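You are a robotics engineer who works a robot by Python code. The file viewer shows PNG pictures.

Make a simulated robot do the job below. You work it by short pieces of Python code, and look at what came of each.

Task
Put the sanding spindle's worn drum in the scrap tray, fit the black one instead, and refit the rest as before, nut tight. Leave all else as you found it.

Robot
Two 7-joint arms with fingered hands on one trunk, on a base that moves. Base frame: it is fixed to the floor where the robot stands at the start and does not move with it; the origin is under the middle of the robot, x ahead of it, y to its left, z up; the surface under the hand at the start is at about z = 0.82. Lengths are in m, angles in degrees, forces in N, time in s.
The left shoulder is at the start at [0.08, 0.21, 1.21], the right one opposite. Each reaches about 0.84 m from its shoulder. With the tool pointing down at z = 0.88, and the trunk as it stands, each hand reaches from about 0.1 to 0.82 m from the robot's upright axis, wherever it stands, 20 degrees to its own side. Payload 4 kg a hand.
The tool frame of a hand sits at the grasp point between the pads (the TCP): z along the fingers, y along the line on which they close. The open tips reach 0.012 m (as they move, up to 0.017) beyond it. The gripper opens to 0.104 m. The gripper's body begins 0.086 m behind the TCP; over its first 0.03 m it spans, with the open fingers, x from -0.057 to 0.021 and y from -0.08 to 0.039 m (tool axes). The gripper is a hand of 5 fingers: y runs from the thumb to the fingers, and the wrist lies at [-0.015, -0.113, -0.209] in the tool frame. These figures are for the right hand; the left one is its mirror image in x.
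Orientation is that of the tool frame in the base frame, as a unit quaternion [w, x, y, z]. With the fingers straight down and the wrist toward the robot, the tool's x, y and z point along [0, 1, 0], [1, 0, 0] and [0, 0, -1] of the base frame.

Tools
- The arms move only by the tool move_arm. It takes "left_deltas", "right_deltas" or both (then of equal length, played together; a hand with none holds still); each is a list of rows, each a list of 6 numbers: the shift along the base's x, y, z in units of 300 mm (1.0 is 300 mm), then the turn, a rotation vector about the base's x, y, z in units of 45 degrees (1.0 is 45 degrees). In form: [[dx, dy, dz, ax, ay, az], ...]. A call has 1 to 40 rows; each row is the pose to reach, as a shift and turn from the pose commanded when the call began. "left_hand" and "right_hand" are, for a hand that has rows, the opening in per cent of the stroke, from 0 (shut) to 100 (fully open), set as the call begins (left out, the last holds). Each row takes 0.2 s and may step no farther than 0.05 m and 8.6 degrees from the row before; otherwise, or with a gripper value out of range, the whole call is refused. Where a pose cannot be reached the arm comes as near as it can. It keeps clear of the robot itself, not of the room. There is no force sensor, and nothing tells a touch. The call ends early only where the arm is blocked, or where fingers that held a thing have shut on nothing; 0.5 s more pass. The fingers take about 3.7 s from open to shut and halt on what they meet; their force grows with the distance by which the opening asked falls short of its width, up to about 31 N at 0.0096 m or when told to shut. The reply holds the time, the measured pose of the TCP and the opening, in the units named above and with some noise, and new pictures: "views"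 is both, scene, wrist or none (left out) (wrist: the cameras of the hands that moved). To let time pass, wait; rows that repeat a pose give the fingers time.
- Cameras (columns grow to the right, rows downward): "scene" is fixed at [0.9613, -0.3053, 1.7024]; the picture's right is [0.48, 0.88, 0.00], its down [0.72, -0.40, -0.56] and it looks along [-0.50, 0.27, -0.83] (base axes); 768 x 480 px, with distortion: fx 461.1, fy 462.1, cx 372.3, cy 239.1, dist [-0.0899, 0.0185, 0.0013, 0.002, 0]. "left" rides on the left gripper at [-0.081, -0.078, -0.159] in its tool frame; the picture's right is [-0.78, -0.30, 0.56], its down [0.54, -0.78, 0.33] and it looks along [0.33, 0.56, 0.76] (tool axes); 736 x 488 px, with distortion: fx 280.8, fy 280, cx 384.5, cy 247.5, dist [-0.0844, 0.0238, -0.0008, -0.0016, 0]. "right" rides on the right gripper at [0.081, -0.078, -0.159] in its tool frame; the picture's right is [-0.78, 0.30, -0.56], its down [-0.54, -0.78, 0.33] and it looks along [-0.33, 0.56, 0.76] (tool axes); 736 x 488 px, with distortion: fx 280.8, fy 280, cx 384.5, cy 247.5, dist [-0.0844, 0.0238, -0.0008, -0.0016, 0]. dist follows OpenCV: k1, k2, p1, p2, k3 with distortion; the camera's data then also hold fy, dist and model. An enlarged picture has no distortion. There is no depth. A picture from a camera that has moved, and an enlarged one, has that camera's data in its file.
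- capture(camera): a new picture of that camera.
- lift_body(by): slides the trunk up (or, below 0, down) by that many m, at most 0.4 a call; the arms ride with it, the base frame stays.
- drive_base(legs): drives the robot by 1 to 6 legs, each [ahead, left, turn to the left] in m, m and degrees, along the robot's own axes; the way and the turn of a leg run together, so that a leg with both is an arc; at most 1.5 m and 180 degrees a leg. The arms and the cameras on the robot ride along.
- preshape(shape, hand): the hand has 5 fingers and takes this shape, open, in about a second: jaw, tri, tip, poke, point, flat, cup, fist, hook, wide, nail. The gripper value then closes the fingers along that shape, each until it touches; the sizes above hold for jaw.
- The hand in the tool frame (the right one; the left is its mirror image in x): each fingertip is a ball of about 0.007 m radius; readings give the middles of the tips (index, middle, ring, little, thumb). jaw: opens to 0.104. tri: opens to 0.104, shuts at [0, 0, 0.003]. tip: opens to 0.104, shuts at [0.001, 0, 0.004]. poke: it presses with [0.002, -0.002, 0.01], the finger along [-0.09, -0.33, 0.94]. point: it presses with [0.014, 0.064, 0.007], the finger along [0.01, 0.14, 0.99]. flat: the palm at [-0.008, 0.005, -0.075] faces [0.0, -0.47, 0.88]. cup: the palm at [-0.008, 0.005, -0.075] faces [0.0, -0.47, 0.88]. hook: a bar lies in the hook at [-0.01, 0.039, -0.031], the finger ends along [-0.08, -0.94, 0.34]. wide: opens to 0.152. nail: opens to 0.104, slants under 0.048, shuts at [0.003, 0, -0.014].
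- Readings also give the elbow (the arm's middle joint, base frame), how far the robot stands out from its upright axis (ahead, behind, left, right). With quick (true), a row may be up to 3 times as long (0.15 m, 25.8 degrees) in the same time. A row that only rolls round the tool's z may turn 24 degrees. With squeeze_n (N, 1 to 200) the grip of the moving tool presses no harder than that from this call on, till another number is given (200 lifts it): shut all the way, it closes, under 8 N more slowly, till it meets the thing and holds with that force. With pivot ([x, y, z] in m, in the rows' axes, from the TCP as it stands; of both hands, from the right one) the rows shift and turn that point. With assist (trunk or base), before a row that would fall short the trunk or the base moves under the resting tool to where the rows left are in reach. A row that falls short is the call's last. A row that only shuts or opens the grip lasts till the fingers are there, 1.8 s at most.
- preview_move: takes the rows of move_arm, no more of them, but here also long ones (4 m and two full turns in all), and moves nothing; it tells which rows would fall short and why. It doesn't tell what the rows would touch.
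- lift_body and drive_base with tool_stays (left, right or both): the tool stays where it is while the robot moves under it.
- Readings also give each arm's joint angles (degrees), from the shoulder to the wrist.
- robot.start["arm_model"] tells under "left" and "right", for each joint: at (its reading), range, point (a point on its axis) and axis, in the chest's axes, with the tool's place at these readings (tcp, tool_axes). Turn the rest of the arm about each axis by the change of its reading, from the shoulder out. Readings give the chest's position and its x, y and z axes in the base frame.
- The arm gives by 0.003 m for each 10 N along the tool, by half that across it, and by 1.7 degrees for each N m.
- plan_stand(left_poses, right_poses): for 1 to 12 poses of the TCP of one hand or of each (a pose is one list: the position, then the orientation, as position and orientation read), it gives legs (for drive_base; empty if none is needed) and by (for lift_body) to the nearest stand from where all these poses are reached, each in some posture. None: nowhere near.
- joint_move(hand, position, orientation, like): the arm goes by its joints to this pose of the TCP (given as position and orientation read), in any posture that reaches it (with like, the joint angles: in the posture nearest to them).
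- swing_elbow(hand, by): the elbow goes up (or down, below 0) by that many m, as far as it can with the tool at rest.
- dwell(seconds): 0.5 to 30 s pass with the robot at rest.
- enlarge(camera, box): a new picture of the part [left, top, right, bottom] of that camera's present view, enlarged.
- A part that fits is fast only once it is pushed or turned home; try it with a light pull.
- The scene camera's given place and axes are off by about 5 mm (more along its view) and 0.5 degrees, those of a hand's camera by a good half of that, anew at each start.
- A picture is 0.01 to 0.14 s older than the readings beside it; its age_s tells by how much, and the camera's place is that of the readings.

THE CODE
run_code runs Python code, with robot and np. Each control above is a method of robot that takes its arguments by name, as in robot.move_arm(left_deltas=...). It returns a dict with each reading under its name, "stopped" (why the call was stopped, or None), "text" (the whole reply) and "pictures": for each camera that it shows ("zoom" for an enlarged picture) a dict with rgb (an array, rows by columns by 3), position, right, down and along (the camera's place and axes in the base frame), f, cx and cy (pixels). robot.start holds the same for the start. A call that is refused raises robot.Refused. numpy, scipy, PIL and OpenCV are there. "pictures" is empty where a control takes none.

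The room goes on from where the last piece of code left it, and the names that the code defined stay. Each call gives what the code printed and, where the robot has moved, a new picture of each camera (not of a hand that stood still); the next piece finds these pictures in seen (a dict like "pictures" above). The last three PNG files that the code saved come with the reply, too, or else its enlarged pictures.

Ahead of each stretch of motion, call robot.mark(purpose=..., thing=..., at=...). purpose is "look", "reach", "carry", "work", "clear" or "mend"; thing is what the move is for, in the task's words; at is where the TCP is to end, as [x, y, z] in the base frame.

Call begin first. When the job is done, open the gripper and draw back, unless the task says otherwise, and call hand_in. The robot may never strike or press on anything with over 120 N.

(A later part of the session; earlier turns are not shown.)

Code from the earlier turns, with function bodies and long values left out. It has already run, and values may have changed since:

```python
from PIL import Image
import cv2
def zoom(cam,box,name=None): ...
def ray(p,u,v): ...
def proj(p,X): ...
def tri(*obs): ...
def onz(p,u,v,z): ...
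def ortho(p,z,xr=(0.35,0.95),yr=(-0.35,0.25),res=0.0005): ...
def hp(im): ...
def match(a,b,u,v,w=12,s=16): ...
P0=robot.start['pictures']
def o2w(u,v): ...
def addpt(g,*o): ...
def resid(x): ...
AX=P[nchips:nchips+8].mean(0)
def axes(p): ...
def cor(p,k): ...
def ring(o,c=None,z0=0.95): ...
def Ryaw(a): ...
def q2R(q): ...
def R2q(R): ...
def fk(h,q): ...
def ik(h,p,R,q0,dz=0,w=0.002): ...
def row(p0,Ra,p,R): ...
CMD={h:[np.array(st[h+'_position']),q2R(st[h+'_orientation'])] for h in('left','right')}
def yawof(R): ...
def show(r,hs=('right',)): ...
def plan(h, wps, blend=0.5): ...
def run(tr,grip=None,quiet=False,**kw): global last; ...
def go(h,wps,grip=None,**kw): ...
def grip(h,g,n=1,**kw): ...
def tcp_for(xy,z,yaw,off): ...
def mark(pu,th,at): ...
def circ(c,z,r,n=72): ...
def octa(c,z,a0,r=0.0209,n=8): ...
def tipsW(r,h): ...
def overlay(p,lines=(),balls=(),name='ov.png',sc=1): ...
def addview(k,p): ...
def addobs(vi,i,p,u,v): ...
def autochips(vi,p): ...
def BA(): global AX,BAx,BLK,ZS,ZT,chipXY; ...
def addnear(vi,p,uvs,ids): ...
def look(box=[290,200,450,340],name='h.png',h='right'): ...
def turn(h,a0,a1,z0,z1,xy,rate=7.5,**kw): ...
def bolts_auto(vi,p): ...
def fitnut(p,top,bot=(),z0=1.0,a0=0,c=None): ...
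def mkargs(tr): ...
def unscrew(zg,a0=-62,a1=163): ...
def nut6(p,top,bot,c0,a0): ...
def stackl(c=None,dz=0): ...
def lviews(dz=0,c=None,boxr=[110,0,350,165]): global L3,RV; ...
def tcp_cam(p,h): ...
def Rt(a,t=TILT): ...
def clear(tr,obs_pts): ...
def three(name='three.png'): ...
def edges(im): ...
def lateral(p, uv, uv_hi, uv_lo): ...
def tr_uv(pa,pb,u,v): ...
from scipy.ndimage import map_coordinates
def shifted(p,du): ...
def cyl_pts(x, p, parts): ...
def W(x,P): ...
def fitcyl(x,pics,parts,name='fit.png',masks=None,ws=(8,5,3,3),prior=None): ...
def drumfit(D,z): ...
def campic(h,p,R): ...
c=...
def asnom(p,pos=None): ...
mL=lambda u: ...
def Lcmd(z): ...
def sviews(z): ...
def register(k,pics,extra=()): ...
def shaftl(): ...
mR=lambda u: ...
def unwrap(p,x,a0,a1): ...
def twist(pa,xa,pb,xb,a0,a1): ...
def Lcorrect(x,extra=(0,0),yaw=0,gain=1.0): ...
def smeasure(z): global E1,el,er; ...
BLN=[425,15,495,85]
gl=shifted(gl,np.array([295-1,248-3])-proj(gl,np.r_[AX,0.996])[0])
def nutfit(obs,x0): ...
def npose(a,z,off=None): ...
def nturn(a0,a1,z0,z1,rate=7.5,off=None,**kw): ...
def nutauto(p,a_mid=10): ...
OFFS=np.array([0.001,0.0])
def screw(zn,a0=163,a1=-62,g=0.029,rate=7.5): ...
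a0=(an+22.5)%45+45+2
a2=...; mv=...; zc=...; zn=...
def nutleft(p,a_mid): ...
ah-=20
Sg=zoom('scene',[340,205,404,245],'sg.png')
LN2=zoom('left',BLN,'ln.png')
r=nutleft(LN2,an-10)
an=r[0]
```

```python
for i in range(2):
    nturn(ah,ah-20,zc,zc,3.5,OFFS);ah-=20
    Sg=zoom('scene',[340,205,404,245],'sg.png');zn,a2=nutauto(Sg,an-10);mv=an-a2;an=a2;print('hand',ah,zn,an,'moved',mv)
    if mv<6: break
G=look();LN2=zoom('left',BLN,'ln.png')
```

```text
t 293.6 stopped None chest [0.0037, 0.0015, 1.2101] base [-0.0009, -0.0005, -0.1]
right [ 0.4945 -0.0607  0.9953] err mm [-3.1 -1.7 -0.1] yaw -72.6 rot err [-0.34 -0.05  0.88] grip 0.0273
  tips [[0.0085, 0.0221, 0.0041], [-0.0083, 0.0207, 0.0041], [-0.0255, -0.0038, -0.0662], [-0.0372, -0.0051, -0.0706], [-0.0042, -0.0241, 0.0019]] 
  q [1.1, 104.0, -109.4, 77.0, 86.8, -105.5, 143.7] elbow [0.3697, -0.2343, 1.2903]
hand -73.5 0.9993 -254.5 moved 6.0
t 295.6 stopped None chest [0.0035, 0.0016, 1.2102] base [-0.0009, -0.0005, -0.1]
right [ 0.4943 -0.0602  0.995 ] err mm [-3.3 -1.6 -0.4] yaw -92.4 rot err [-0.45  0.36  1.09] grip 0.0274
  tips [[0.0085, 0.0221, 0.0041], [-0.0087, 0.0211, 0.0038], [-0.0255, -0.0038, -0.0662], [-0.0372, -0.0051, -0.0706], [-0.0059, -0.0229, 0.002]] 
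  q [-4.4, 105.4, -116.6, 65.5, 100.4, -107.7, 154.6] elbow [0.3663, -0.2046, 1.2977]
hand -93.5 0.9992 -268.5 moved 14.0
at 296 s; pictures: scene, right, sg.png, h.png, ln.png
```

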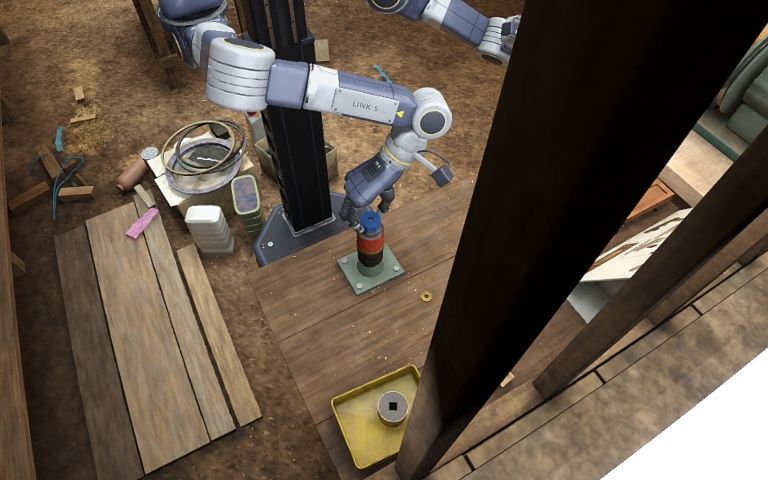

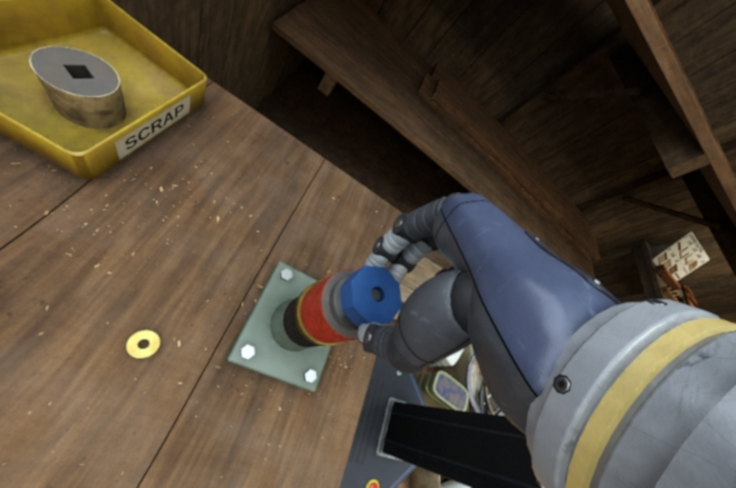

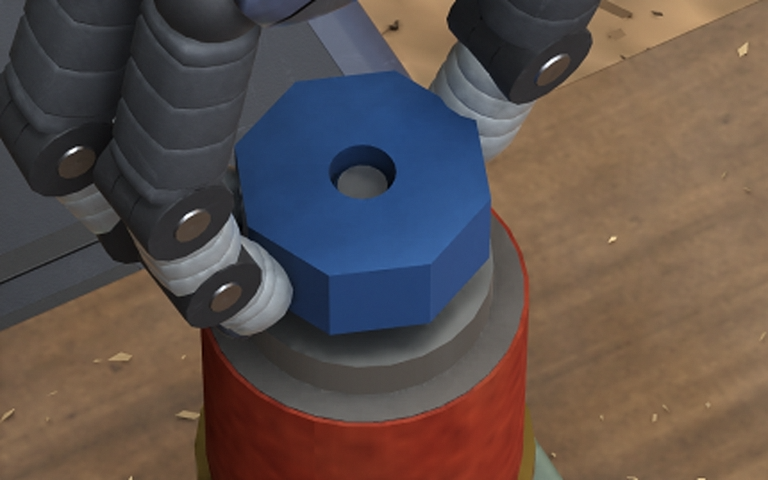

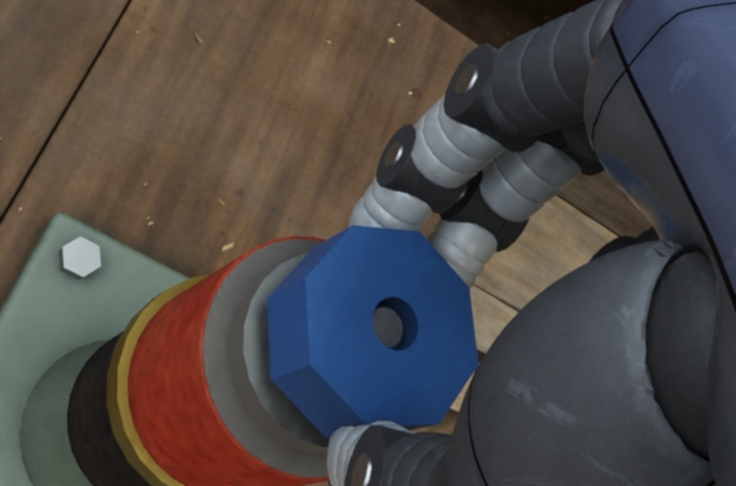

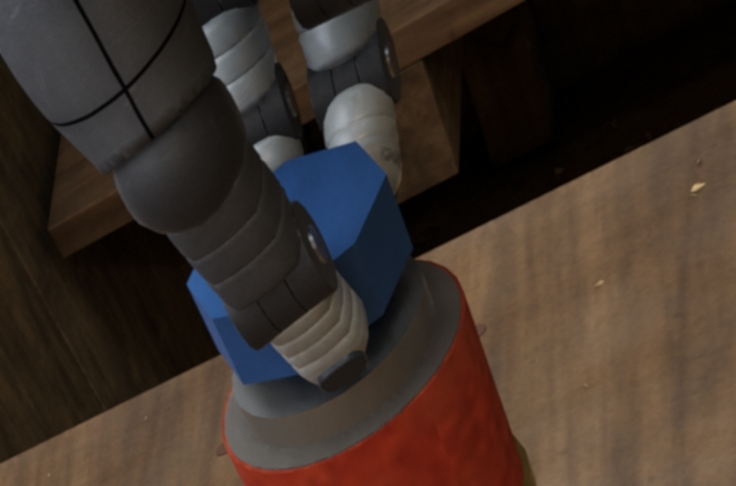

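```python
nturn(ah,ah-17,zc,zc,3,OFFS);ah-=17
Sg=zoom('scene',[340,205,404,245],'sg.png');zn,a2=nutauto(Sg,an-8);mv=an-a2;an=a2;print('hand',ah,zn,an,'moved',mv)
G=look();LN2=zoom('left',BLN,'ln.png')
```

```text
t 297.4 stopped None chest [0.0024, 0.0017, 1.2105] base [-0.0009, -0.0005, -0.1]
right [ 0.4946 -0.06    0.9949] err mm [-3.  -1.6 -0.5] yaw -109.0 rot err [-0.3   0.29  1.5 ] grip 0.0263
  tips [[0.0095, 0.0219, 0.0037], [-0.0087, 0.0211, 0.0038], [-0.0255, -0.0038, -0.0662], [-0.0372, -0.0051, -0.0706], [-0.0091, -0.0232, 0.0022]] 
  q [-6.6, 104.2, -119.4, 56.8, 109.0, -110.7, 164.2] elbow [0.3671, -0.1939, 1.293]
hand -110.5 0.9992 -275.0 moved 6.5
at 297 s; pictures: scene, right, sg.png, h.png, ln.png
```

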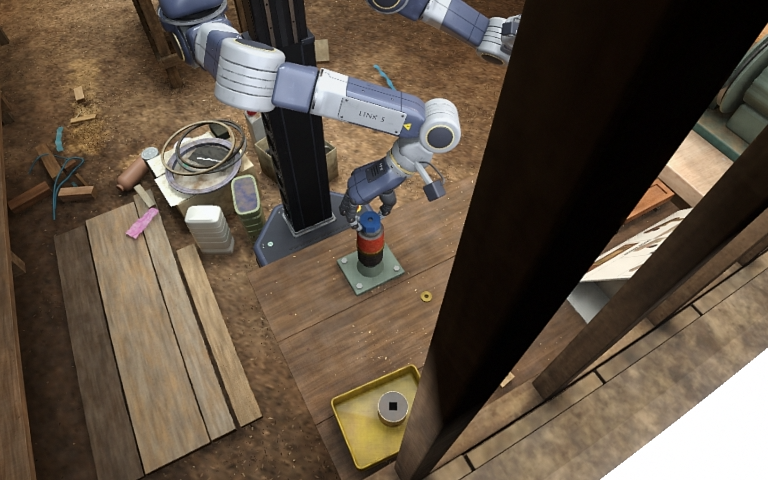

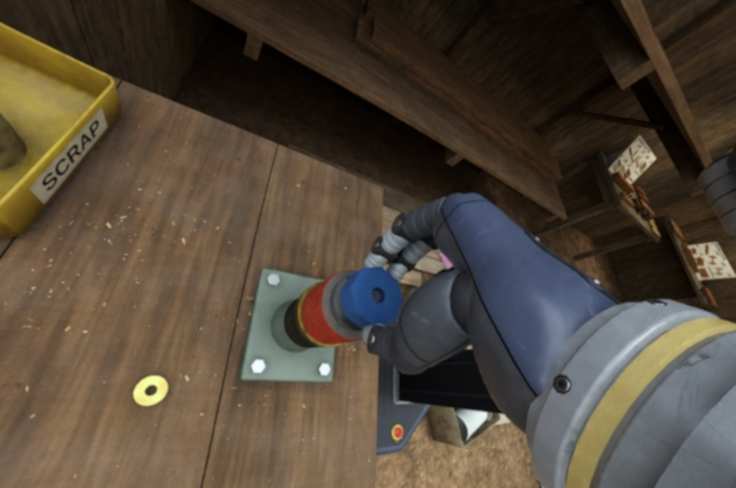

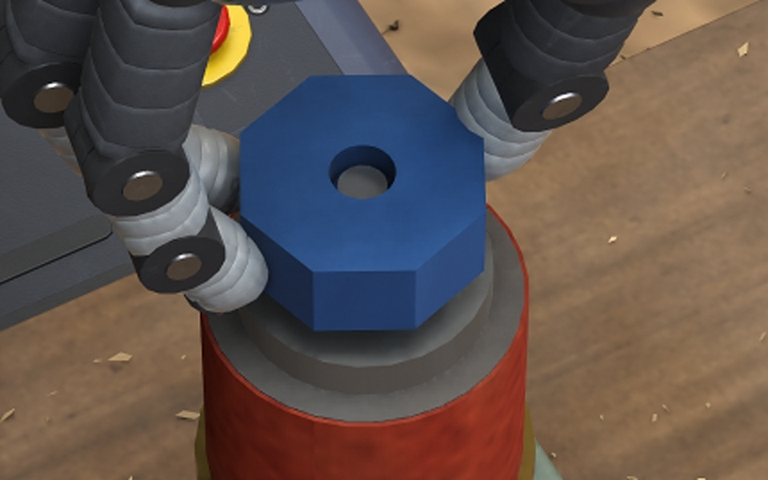

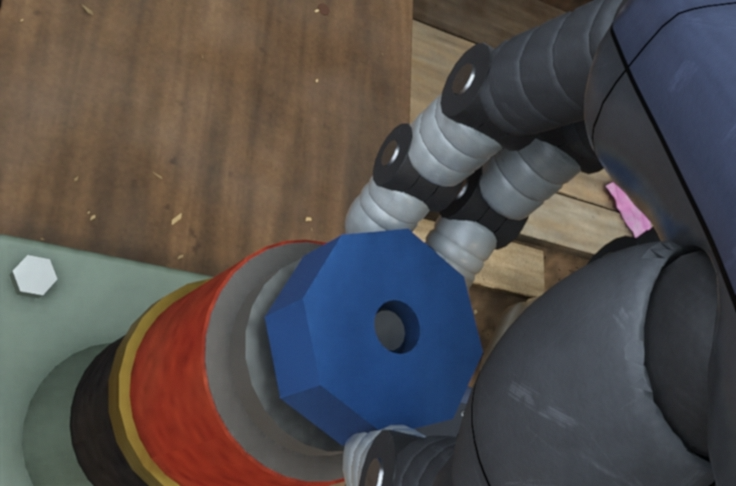

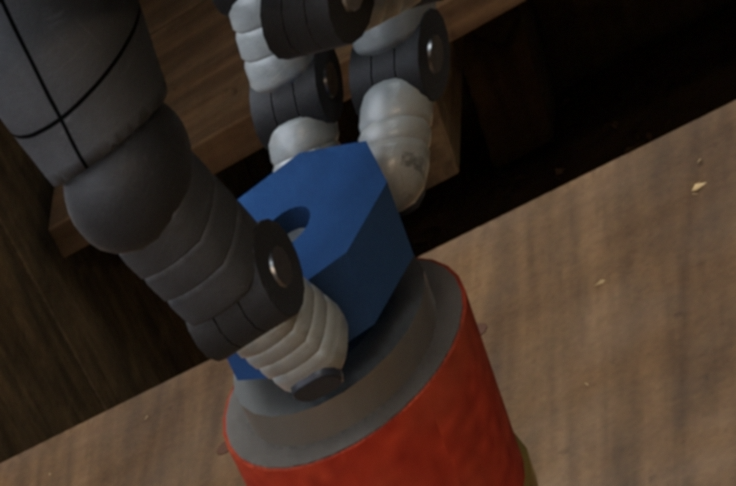

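```python
END_R=np.array([0.50,-0.25,1.09])
mark('clear','nut',END_R)
grip('right',0.060)
Sg=zoom('scene',[340,205,404,245],'sg.png');print(nutauto(Sg,an))
LN2=zoom('left',[415,20,535,150],'ln.png')
```

```text
t 298.9 stopped None chest [0.0041, 0.0008, 1.2106] base [-0.0009, -0.0005, -0.1]
right [ 0.4973 -0.059   0.9939] err mm [-0.3 -0.6 -1.5] yaw -110.4 rot err [0.02 0.11 0.11] grip 0.0609
  tips [[0.0089, 0.0369, 0.0038], [-0.0082, 0.0379, 0.0032], [-0.0246, -0.0074, -0.0578], [-0.0365, -0.0072, -0.0634], [0.0003, -0.0378, 0.0027]] 
  q [-6.4, 104.1, -119.1, 56.1, 109.5, -110.9, 165.0] elbow [0.3682, -0.1951, 1.2929]
(np.float64(0.9994), np.float64(-274.5))
at 299 s; pictures: scene, right, sg.png, ln.png
```

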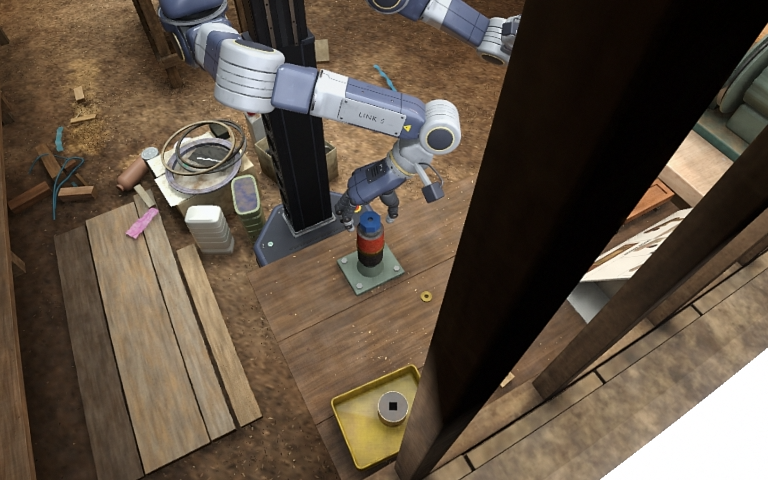

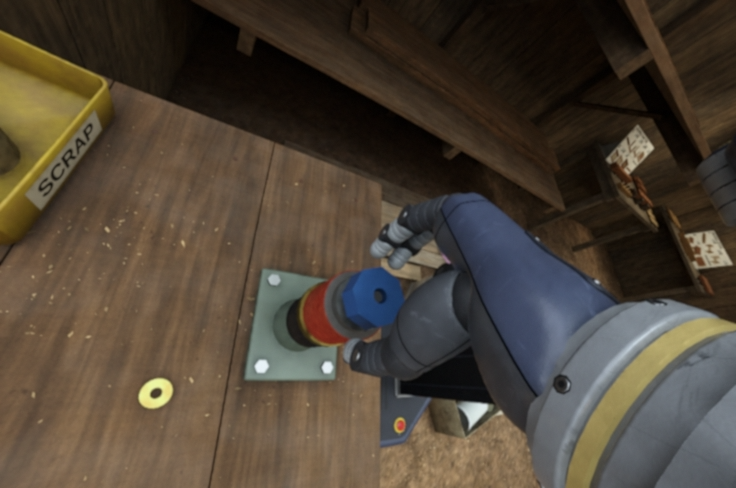

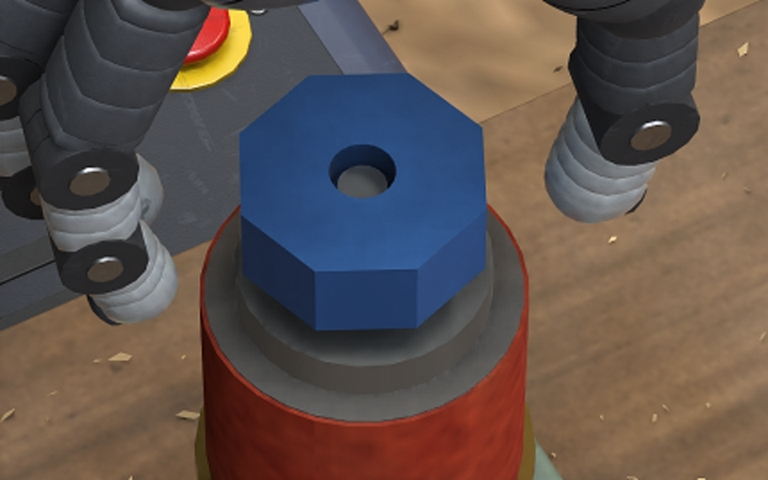

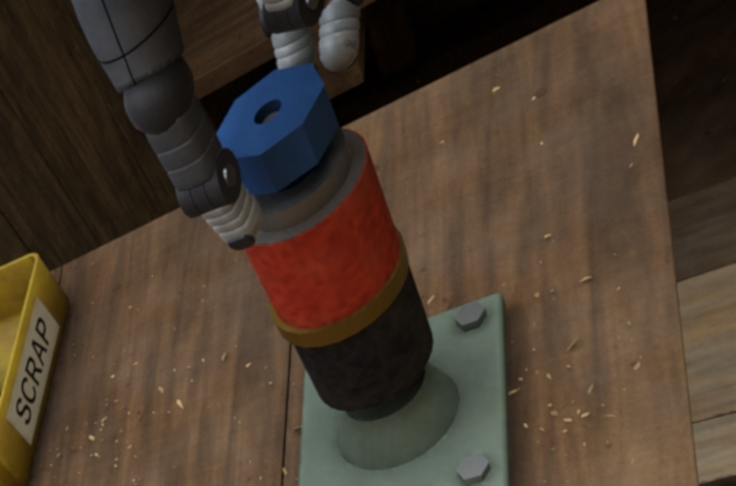

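```python
p=CMD['right'][0].copy()
go('right',[(p+[0,0,0.04],Ryaw(-92),0.015,7.5),(np.r_[0.50,-0.11,1.06],Ryaw(-60),0.03,7.5),(END_R,Ryaw(0),0.035,7.5)],grip=0.104)
F1=zoom('scene',[325,195,455,315],'f1.png')
c=robot.capture(camera='scene')['pictures']['scene'];r_=robot.capture(camera='right')['pictures']['right']
Image.fromarray(np.vstack([np.hstack([P0['scene']['rgb'][:,:736],c['rgb'][:,:736]]),np.hstack([P0['right']['rgb'],r_['rgb']])])).save('final.png')
F2=zoom('left',[320,20,540,175],'f2.png')
print(nutauto(zoom('scene',[340,205,404,245]),an))
```

```text
Traceback (most recent call last):
  File "code77", line 3, in <module>
    go('right',[(p+[0,0,0.04],Ryaw(-92),0.015,7.5),(np.r_[0.50,-0.11,1.06],Ryaw(-60),0.03,7.5),(END_R,Ryaw(0),0.035,7.5)],grip=0.104)
    ~~^^^^^^^^^^^^^^^^^^^^^^^^^^^^^^^^^^^^^^^^^^^^^^^^^^^^^^^^^^^^^^^^^^^^^^^^^^^^^^^^^^^^^^^^^^^^^^^^^^^^^^^^^^^^^^^^^^^^^^^^^^^^^^^
  File "code12", line 48, in go
    def go(h,wps,grip=None,**kw): return run({h:plan(h,wps)},None if grip is None else {h:grip},**kw)
                                         ~~~^^^^^^^^^^^^^^^^^^^^^^^^^^^^^^^^^^^^^^^^^^^^^^^^^^^^^^^^^
  File "code12", line 40, in run
    if 'fall short' in pv['text']: raise RuntimeError(pv['text'])
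                                   ^^^^^^^^^^^^^^^^^^^^^^^^^^^^^^
RuntimeError: right hand would fall short: row 10 (row 10: the arm would meet the robot's body; short by 0.017 m and 7.0 degrees; another posture of the arm reaches the last pose; with assist the robot looks for a place from which the rows are in reach)
right fingertips at the last pose, as now bent (base frame): [[0.536, -0.242, 1.086], [0.537, -0.259, 1.086], [0.492, -0.276, 1.148], [0.491, -0.288, 1.153], [0.461, -0.251, 1.087]]
at 299 s; pictures: scene
```

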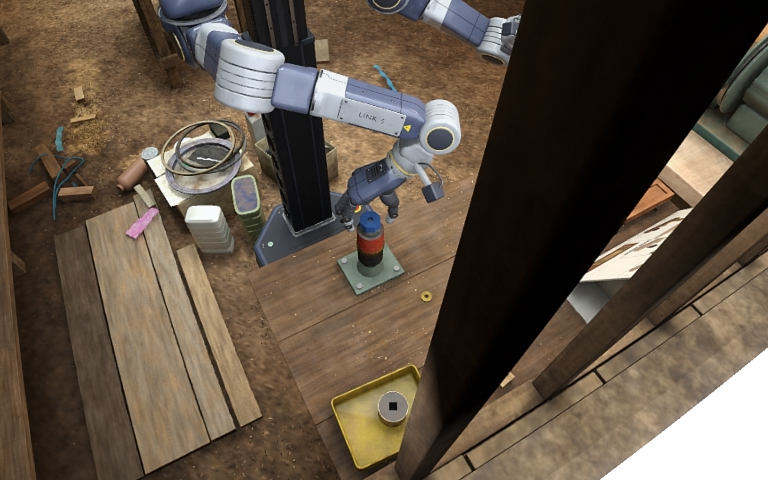

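```python
END_R=np.array([0.50,-0.25,1.08])
go('right',[(p+[0,0,0.035],Ryaw(-60),0.015,7.5),(p+[0,-0.005,0.055],Ryaw(-25),0.02,7.5),(END_R,Ryaw(10),0.035,7.5)],grip=0.104)
F1=zoom('scene',[325,195,455,315],'f1.png')
c=robot.capture(camera='scene')['pictures']['scene'];r_=robot.capture(camera='right')['pictures']['right']
Image.fromarray(np.vstack([np.hstack([P0['scene']['rgb'][:,:736],c['rgb'][:,:736]]),np.hstack([P0['right']['rgb'],r_['rgb']])])).save('final.png')
F2=zoom('left',[320,20,540,175],'f2.png')
print(nutauto(zoom('scene',[340,205,404,245]),an))
```

```text
t 304.0 stopped None chest [0.004, -0.0013, 1.21] base [-0.0009, -0.0005, -0.1]
right [ 0.4988 -0.2523  1.0801] err mm [-1.2 -2.3  0.1] yaw 9.7 rot err [-0.05 -0.41 -0.34] grip 0.0944
  tips [[0.0089, 0.0585, 0.003], [-0.0073, 0.0589, 0.0029], [-0.0241, -0.0068, -0.0559], [-0.0366, -0.0088, -0.0618], [0.0008, -0.06, 0.001]] 
  q [67.0, 93.1, -74.7, 107.1, 77.8, -71.7, 32.5] elbow [0.1792, -0.4953, 1.2222]
(np.float64(0.9994), np.float64(-274.5))
at 305 s; pictures: scene, right, f1.png, final.png, f2.png
```

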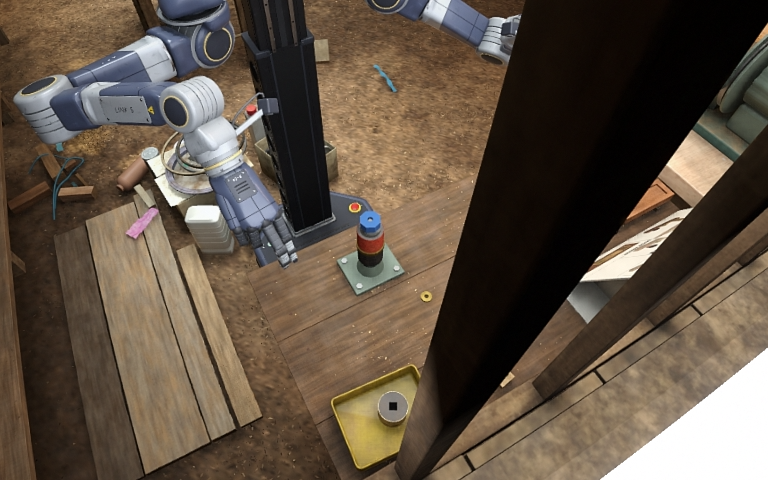

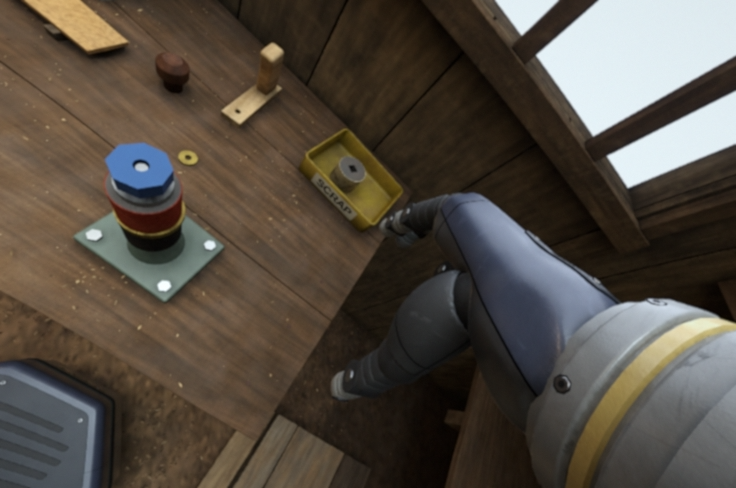

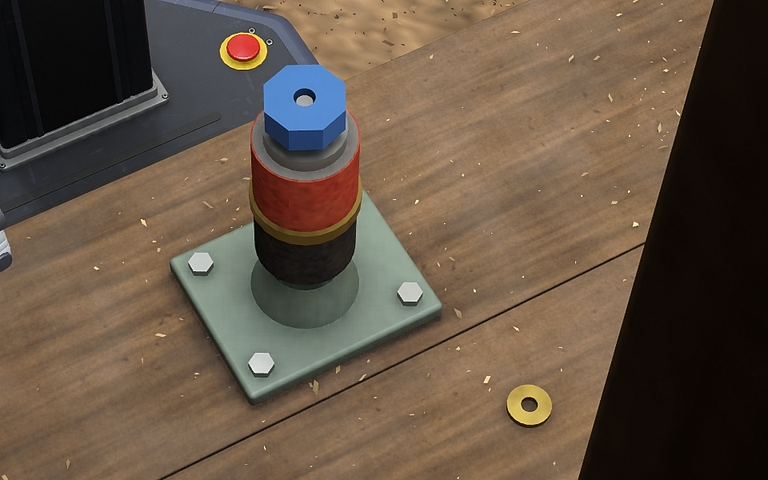

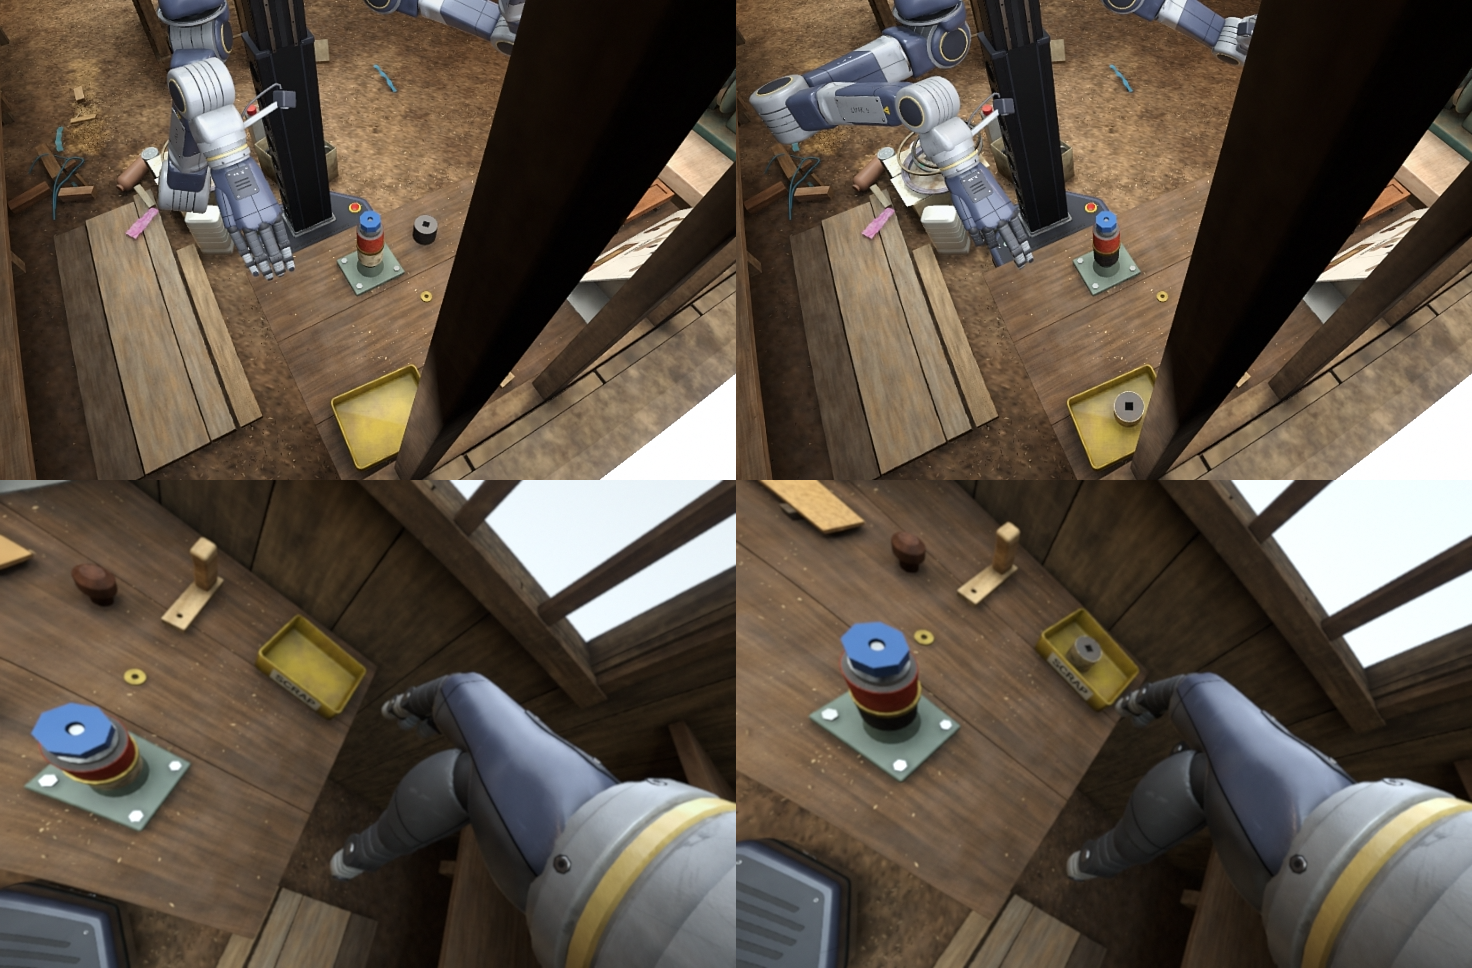

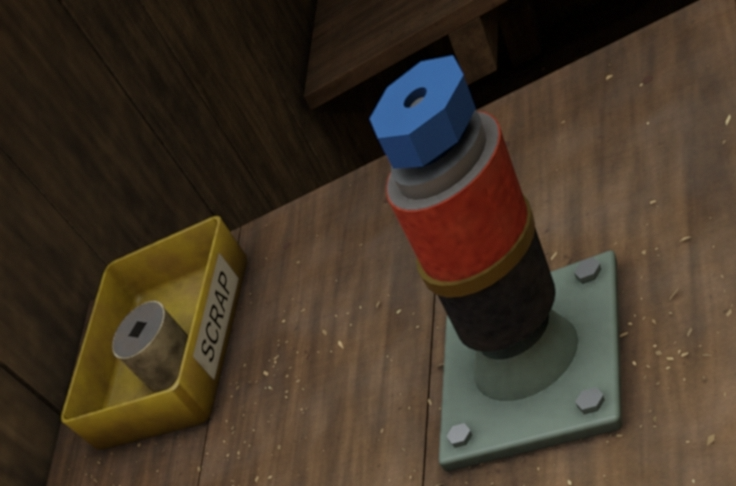

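Request:
hand_in()

```text
Handed in.
```

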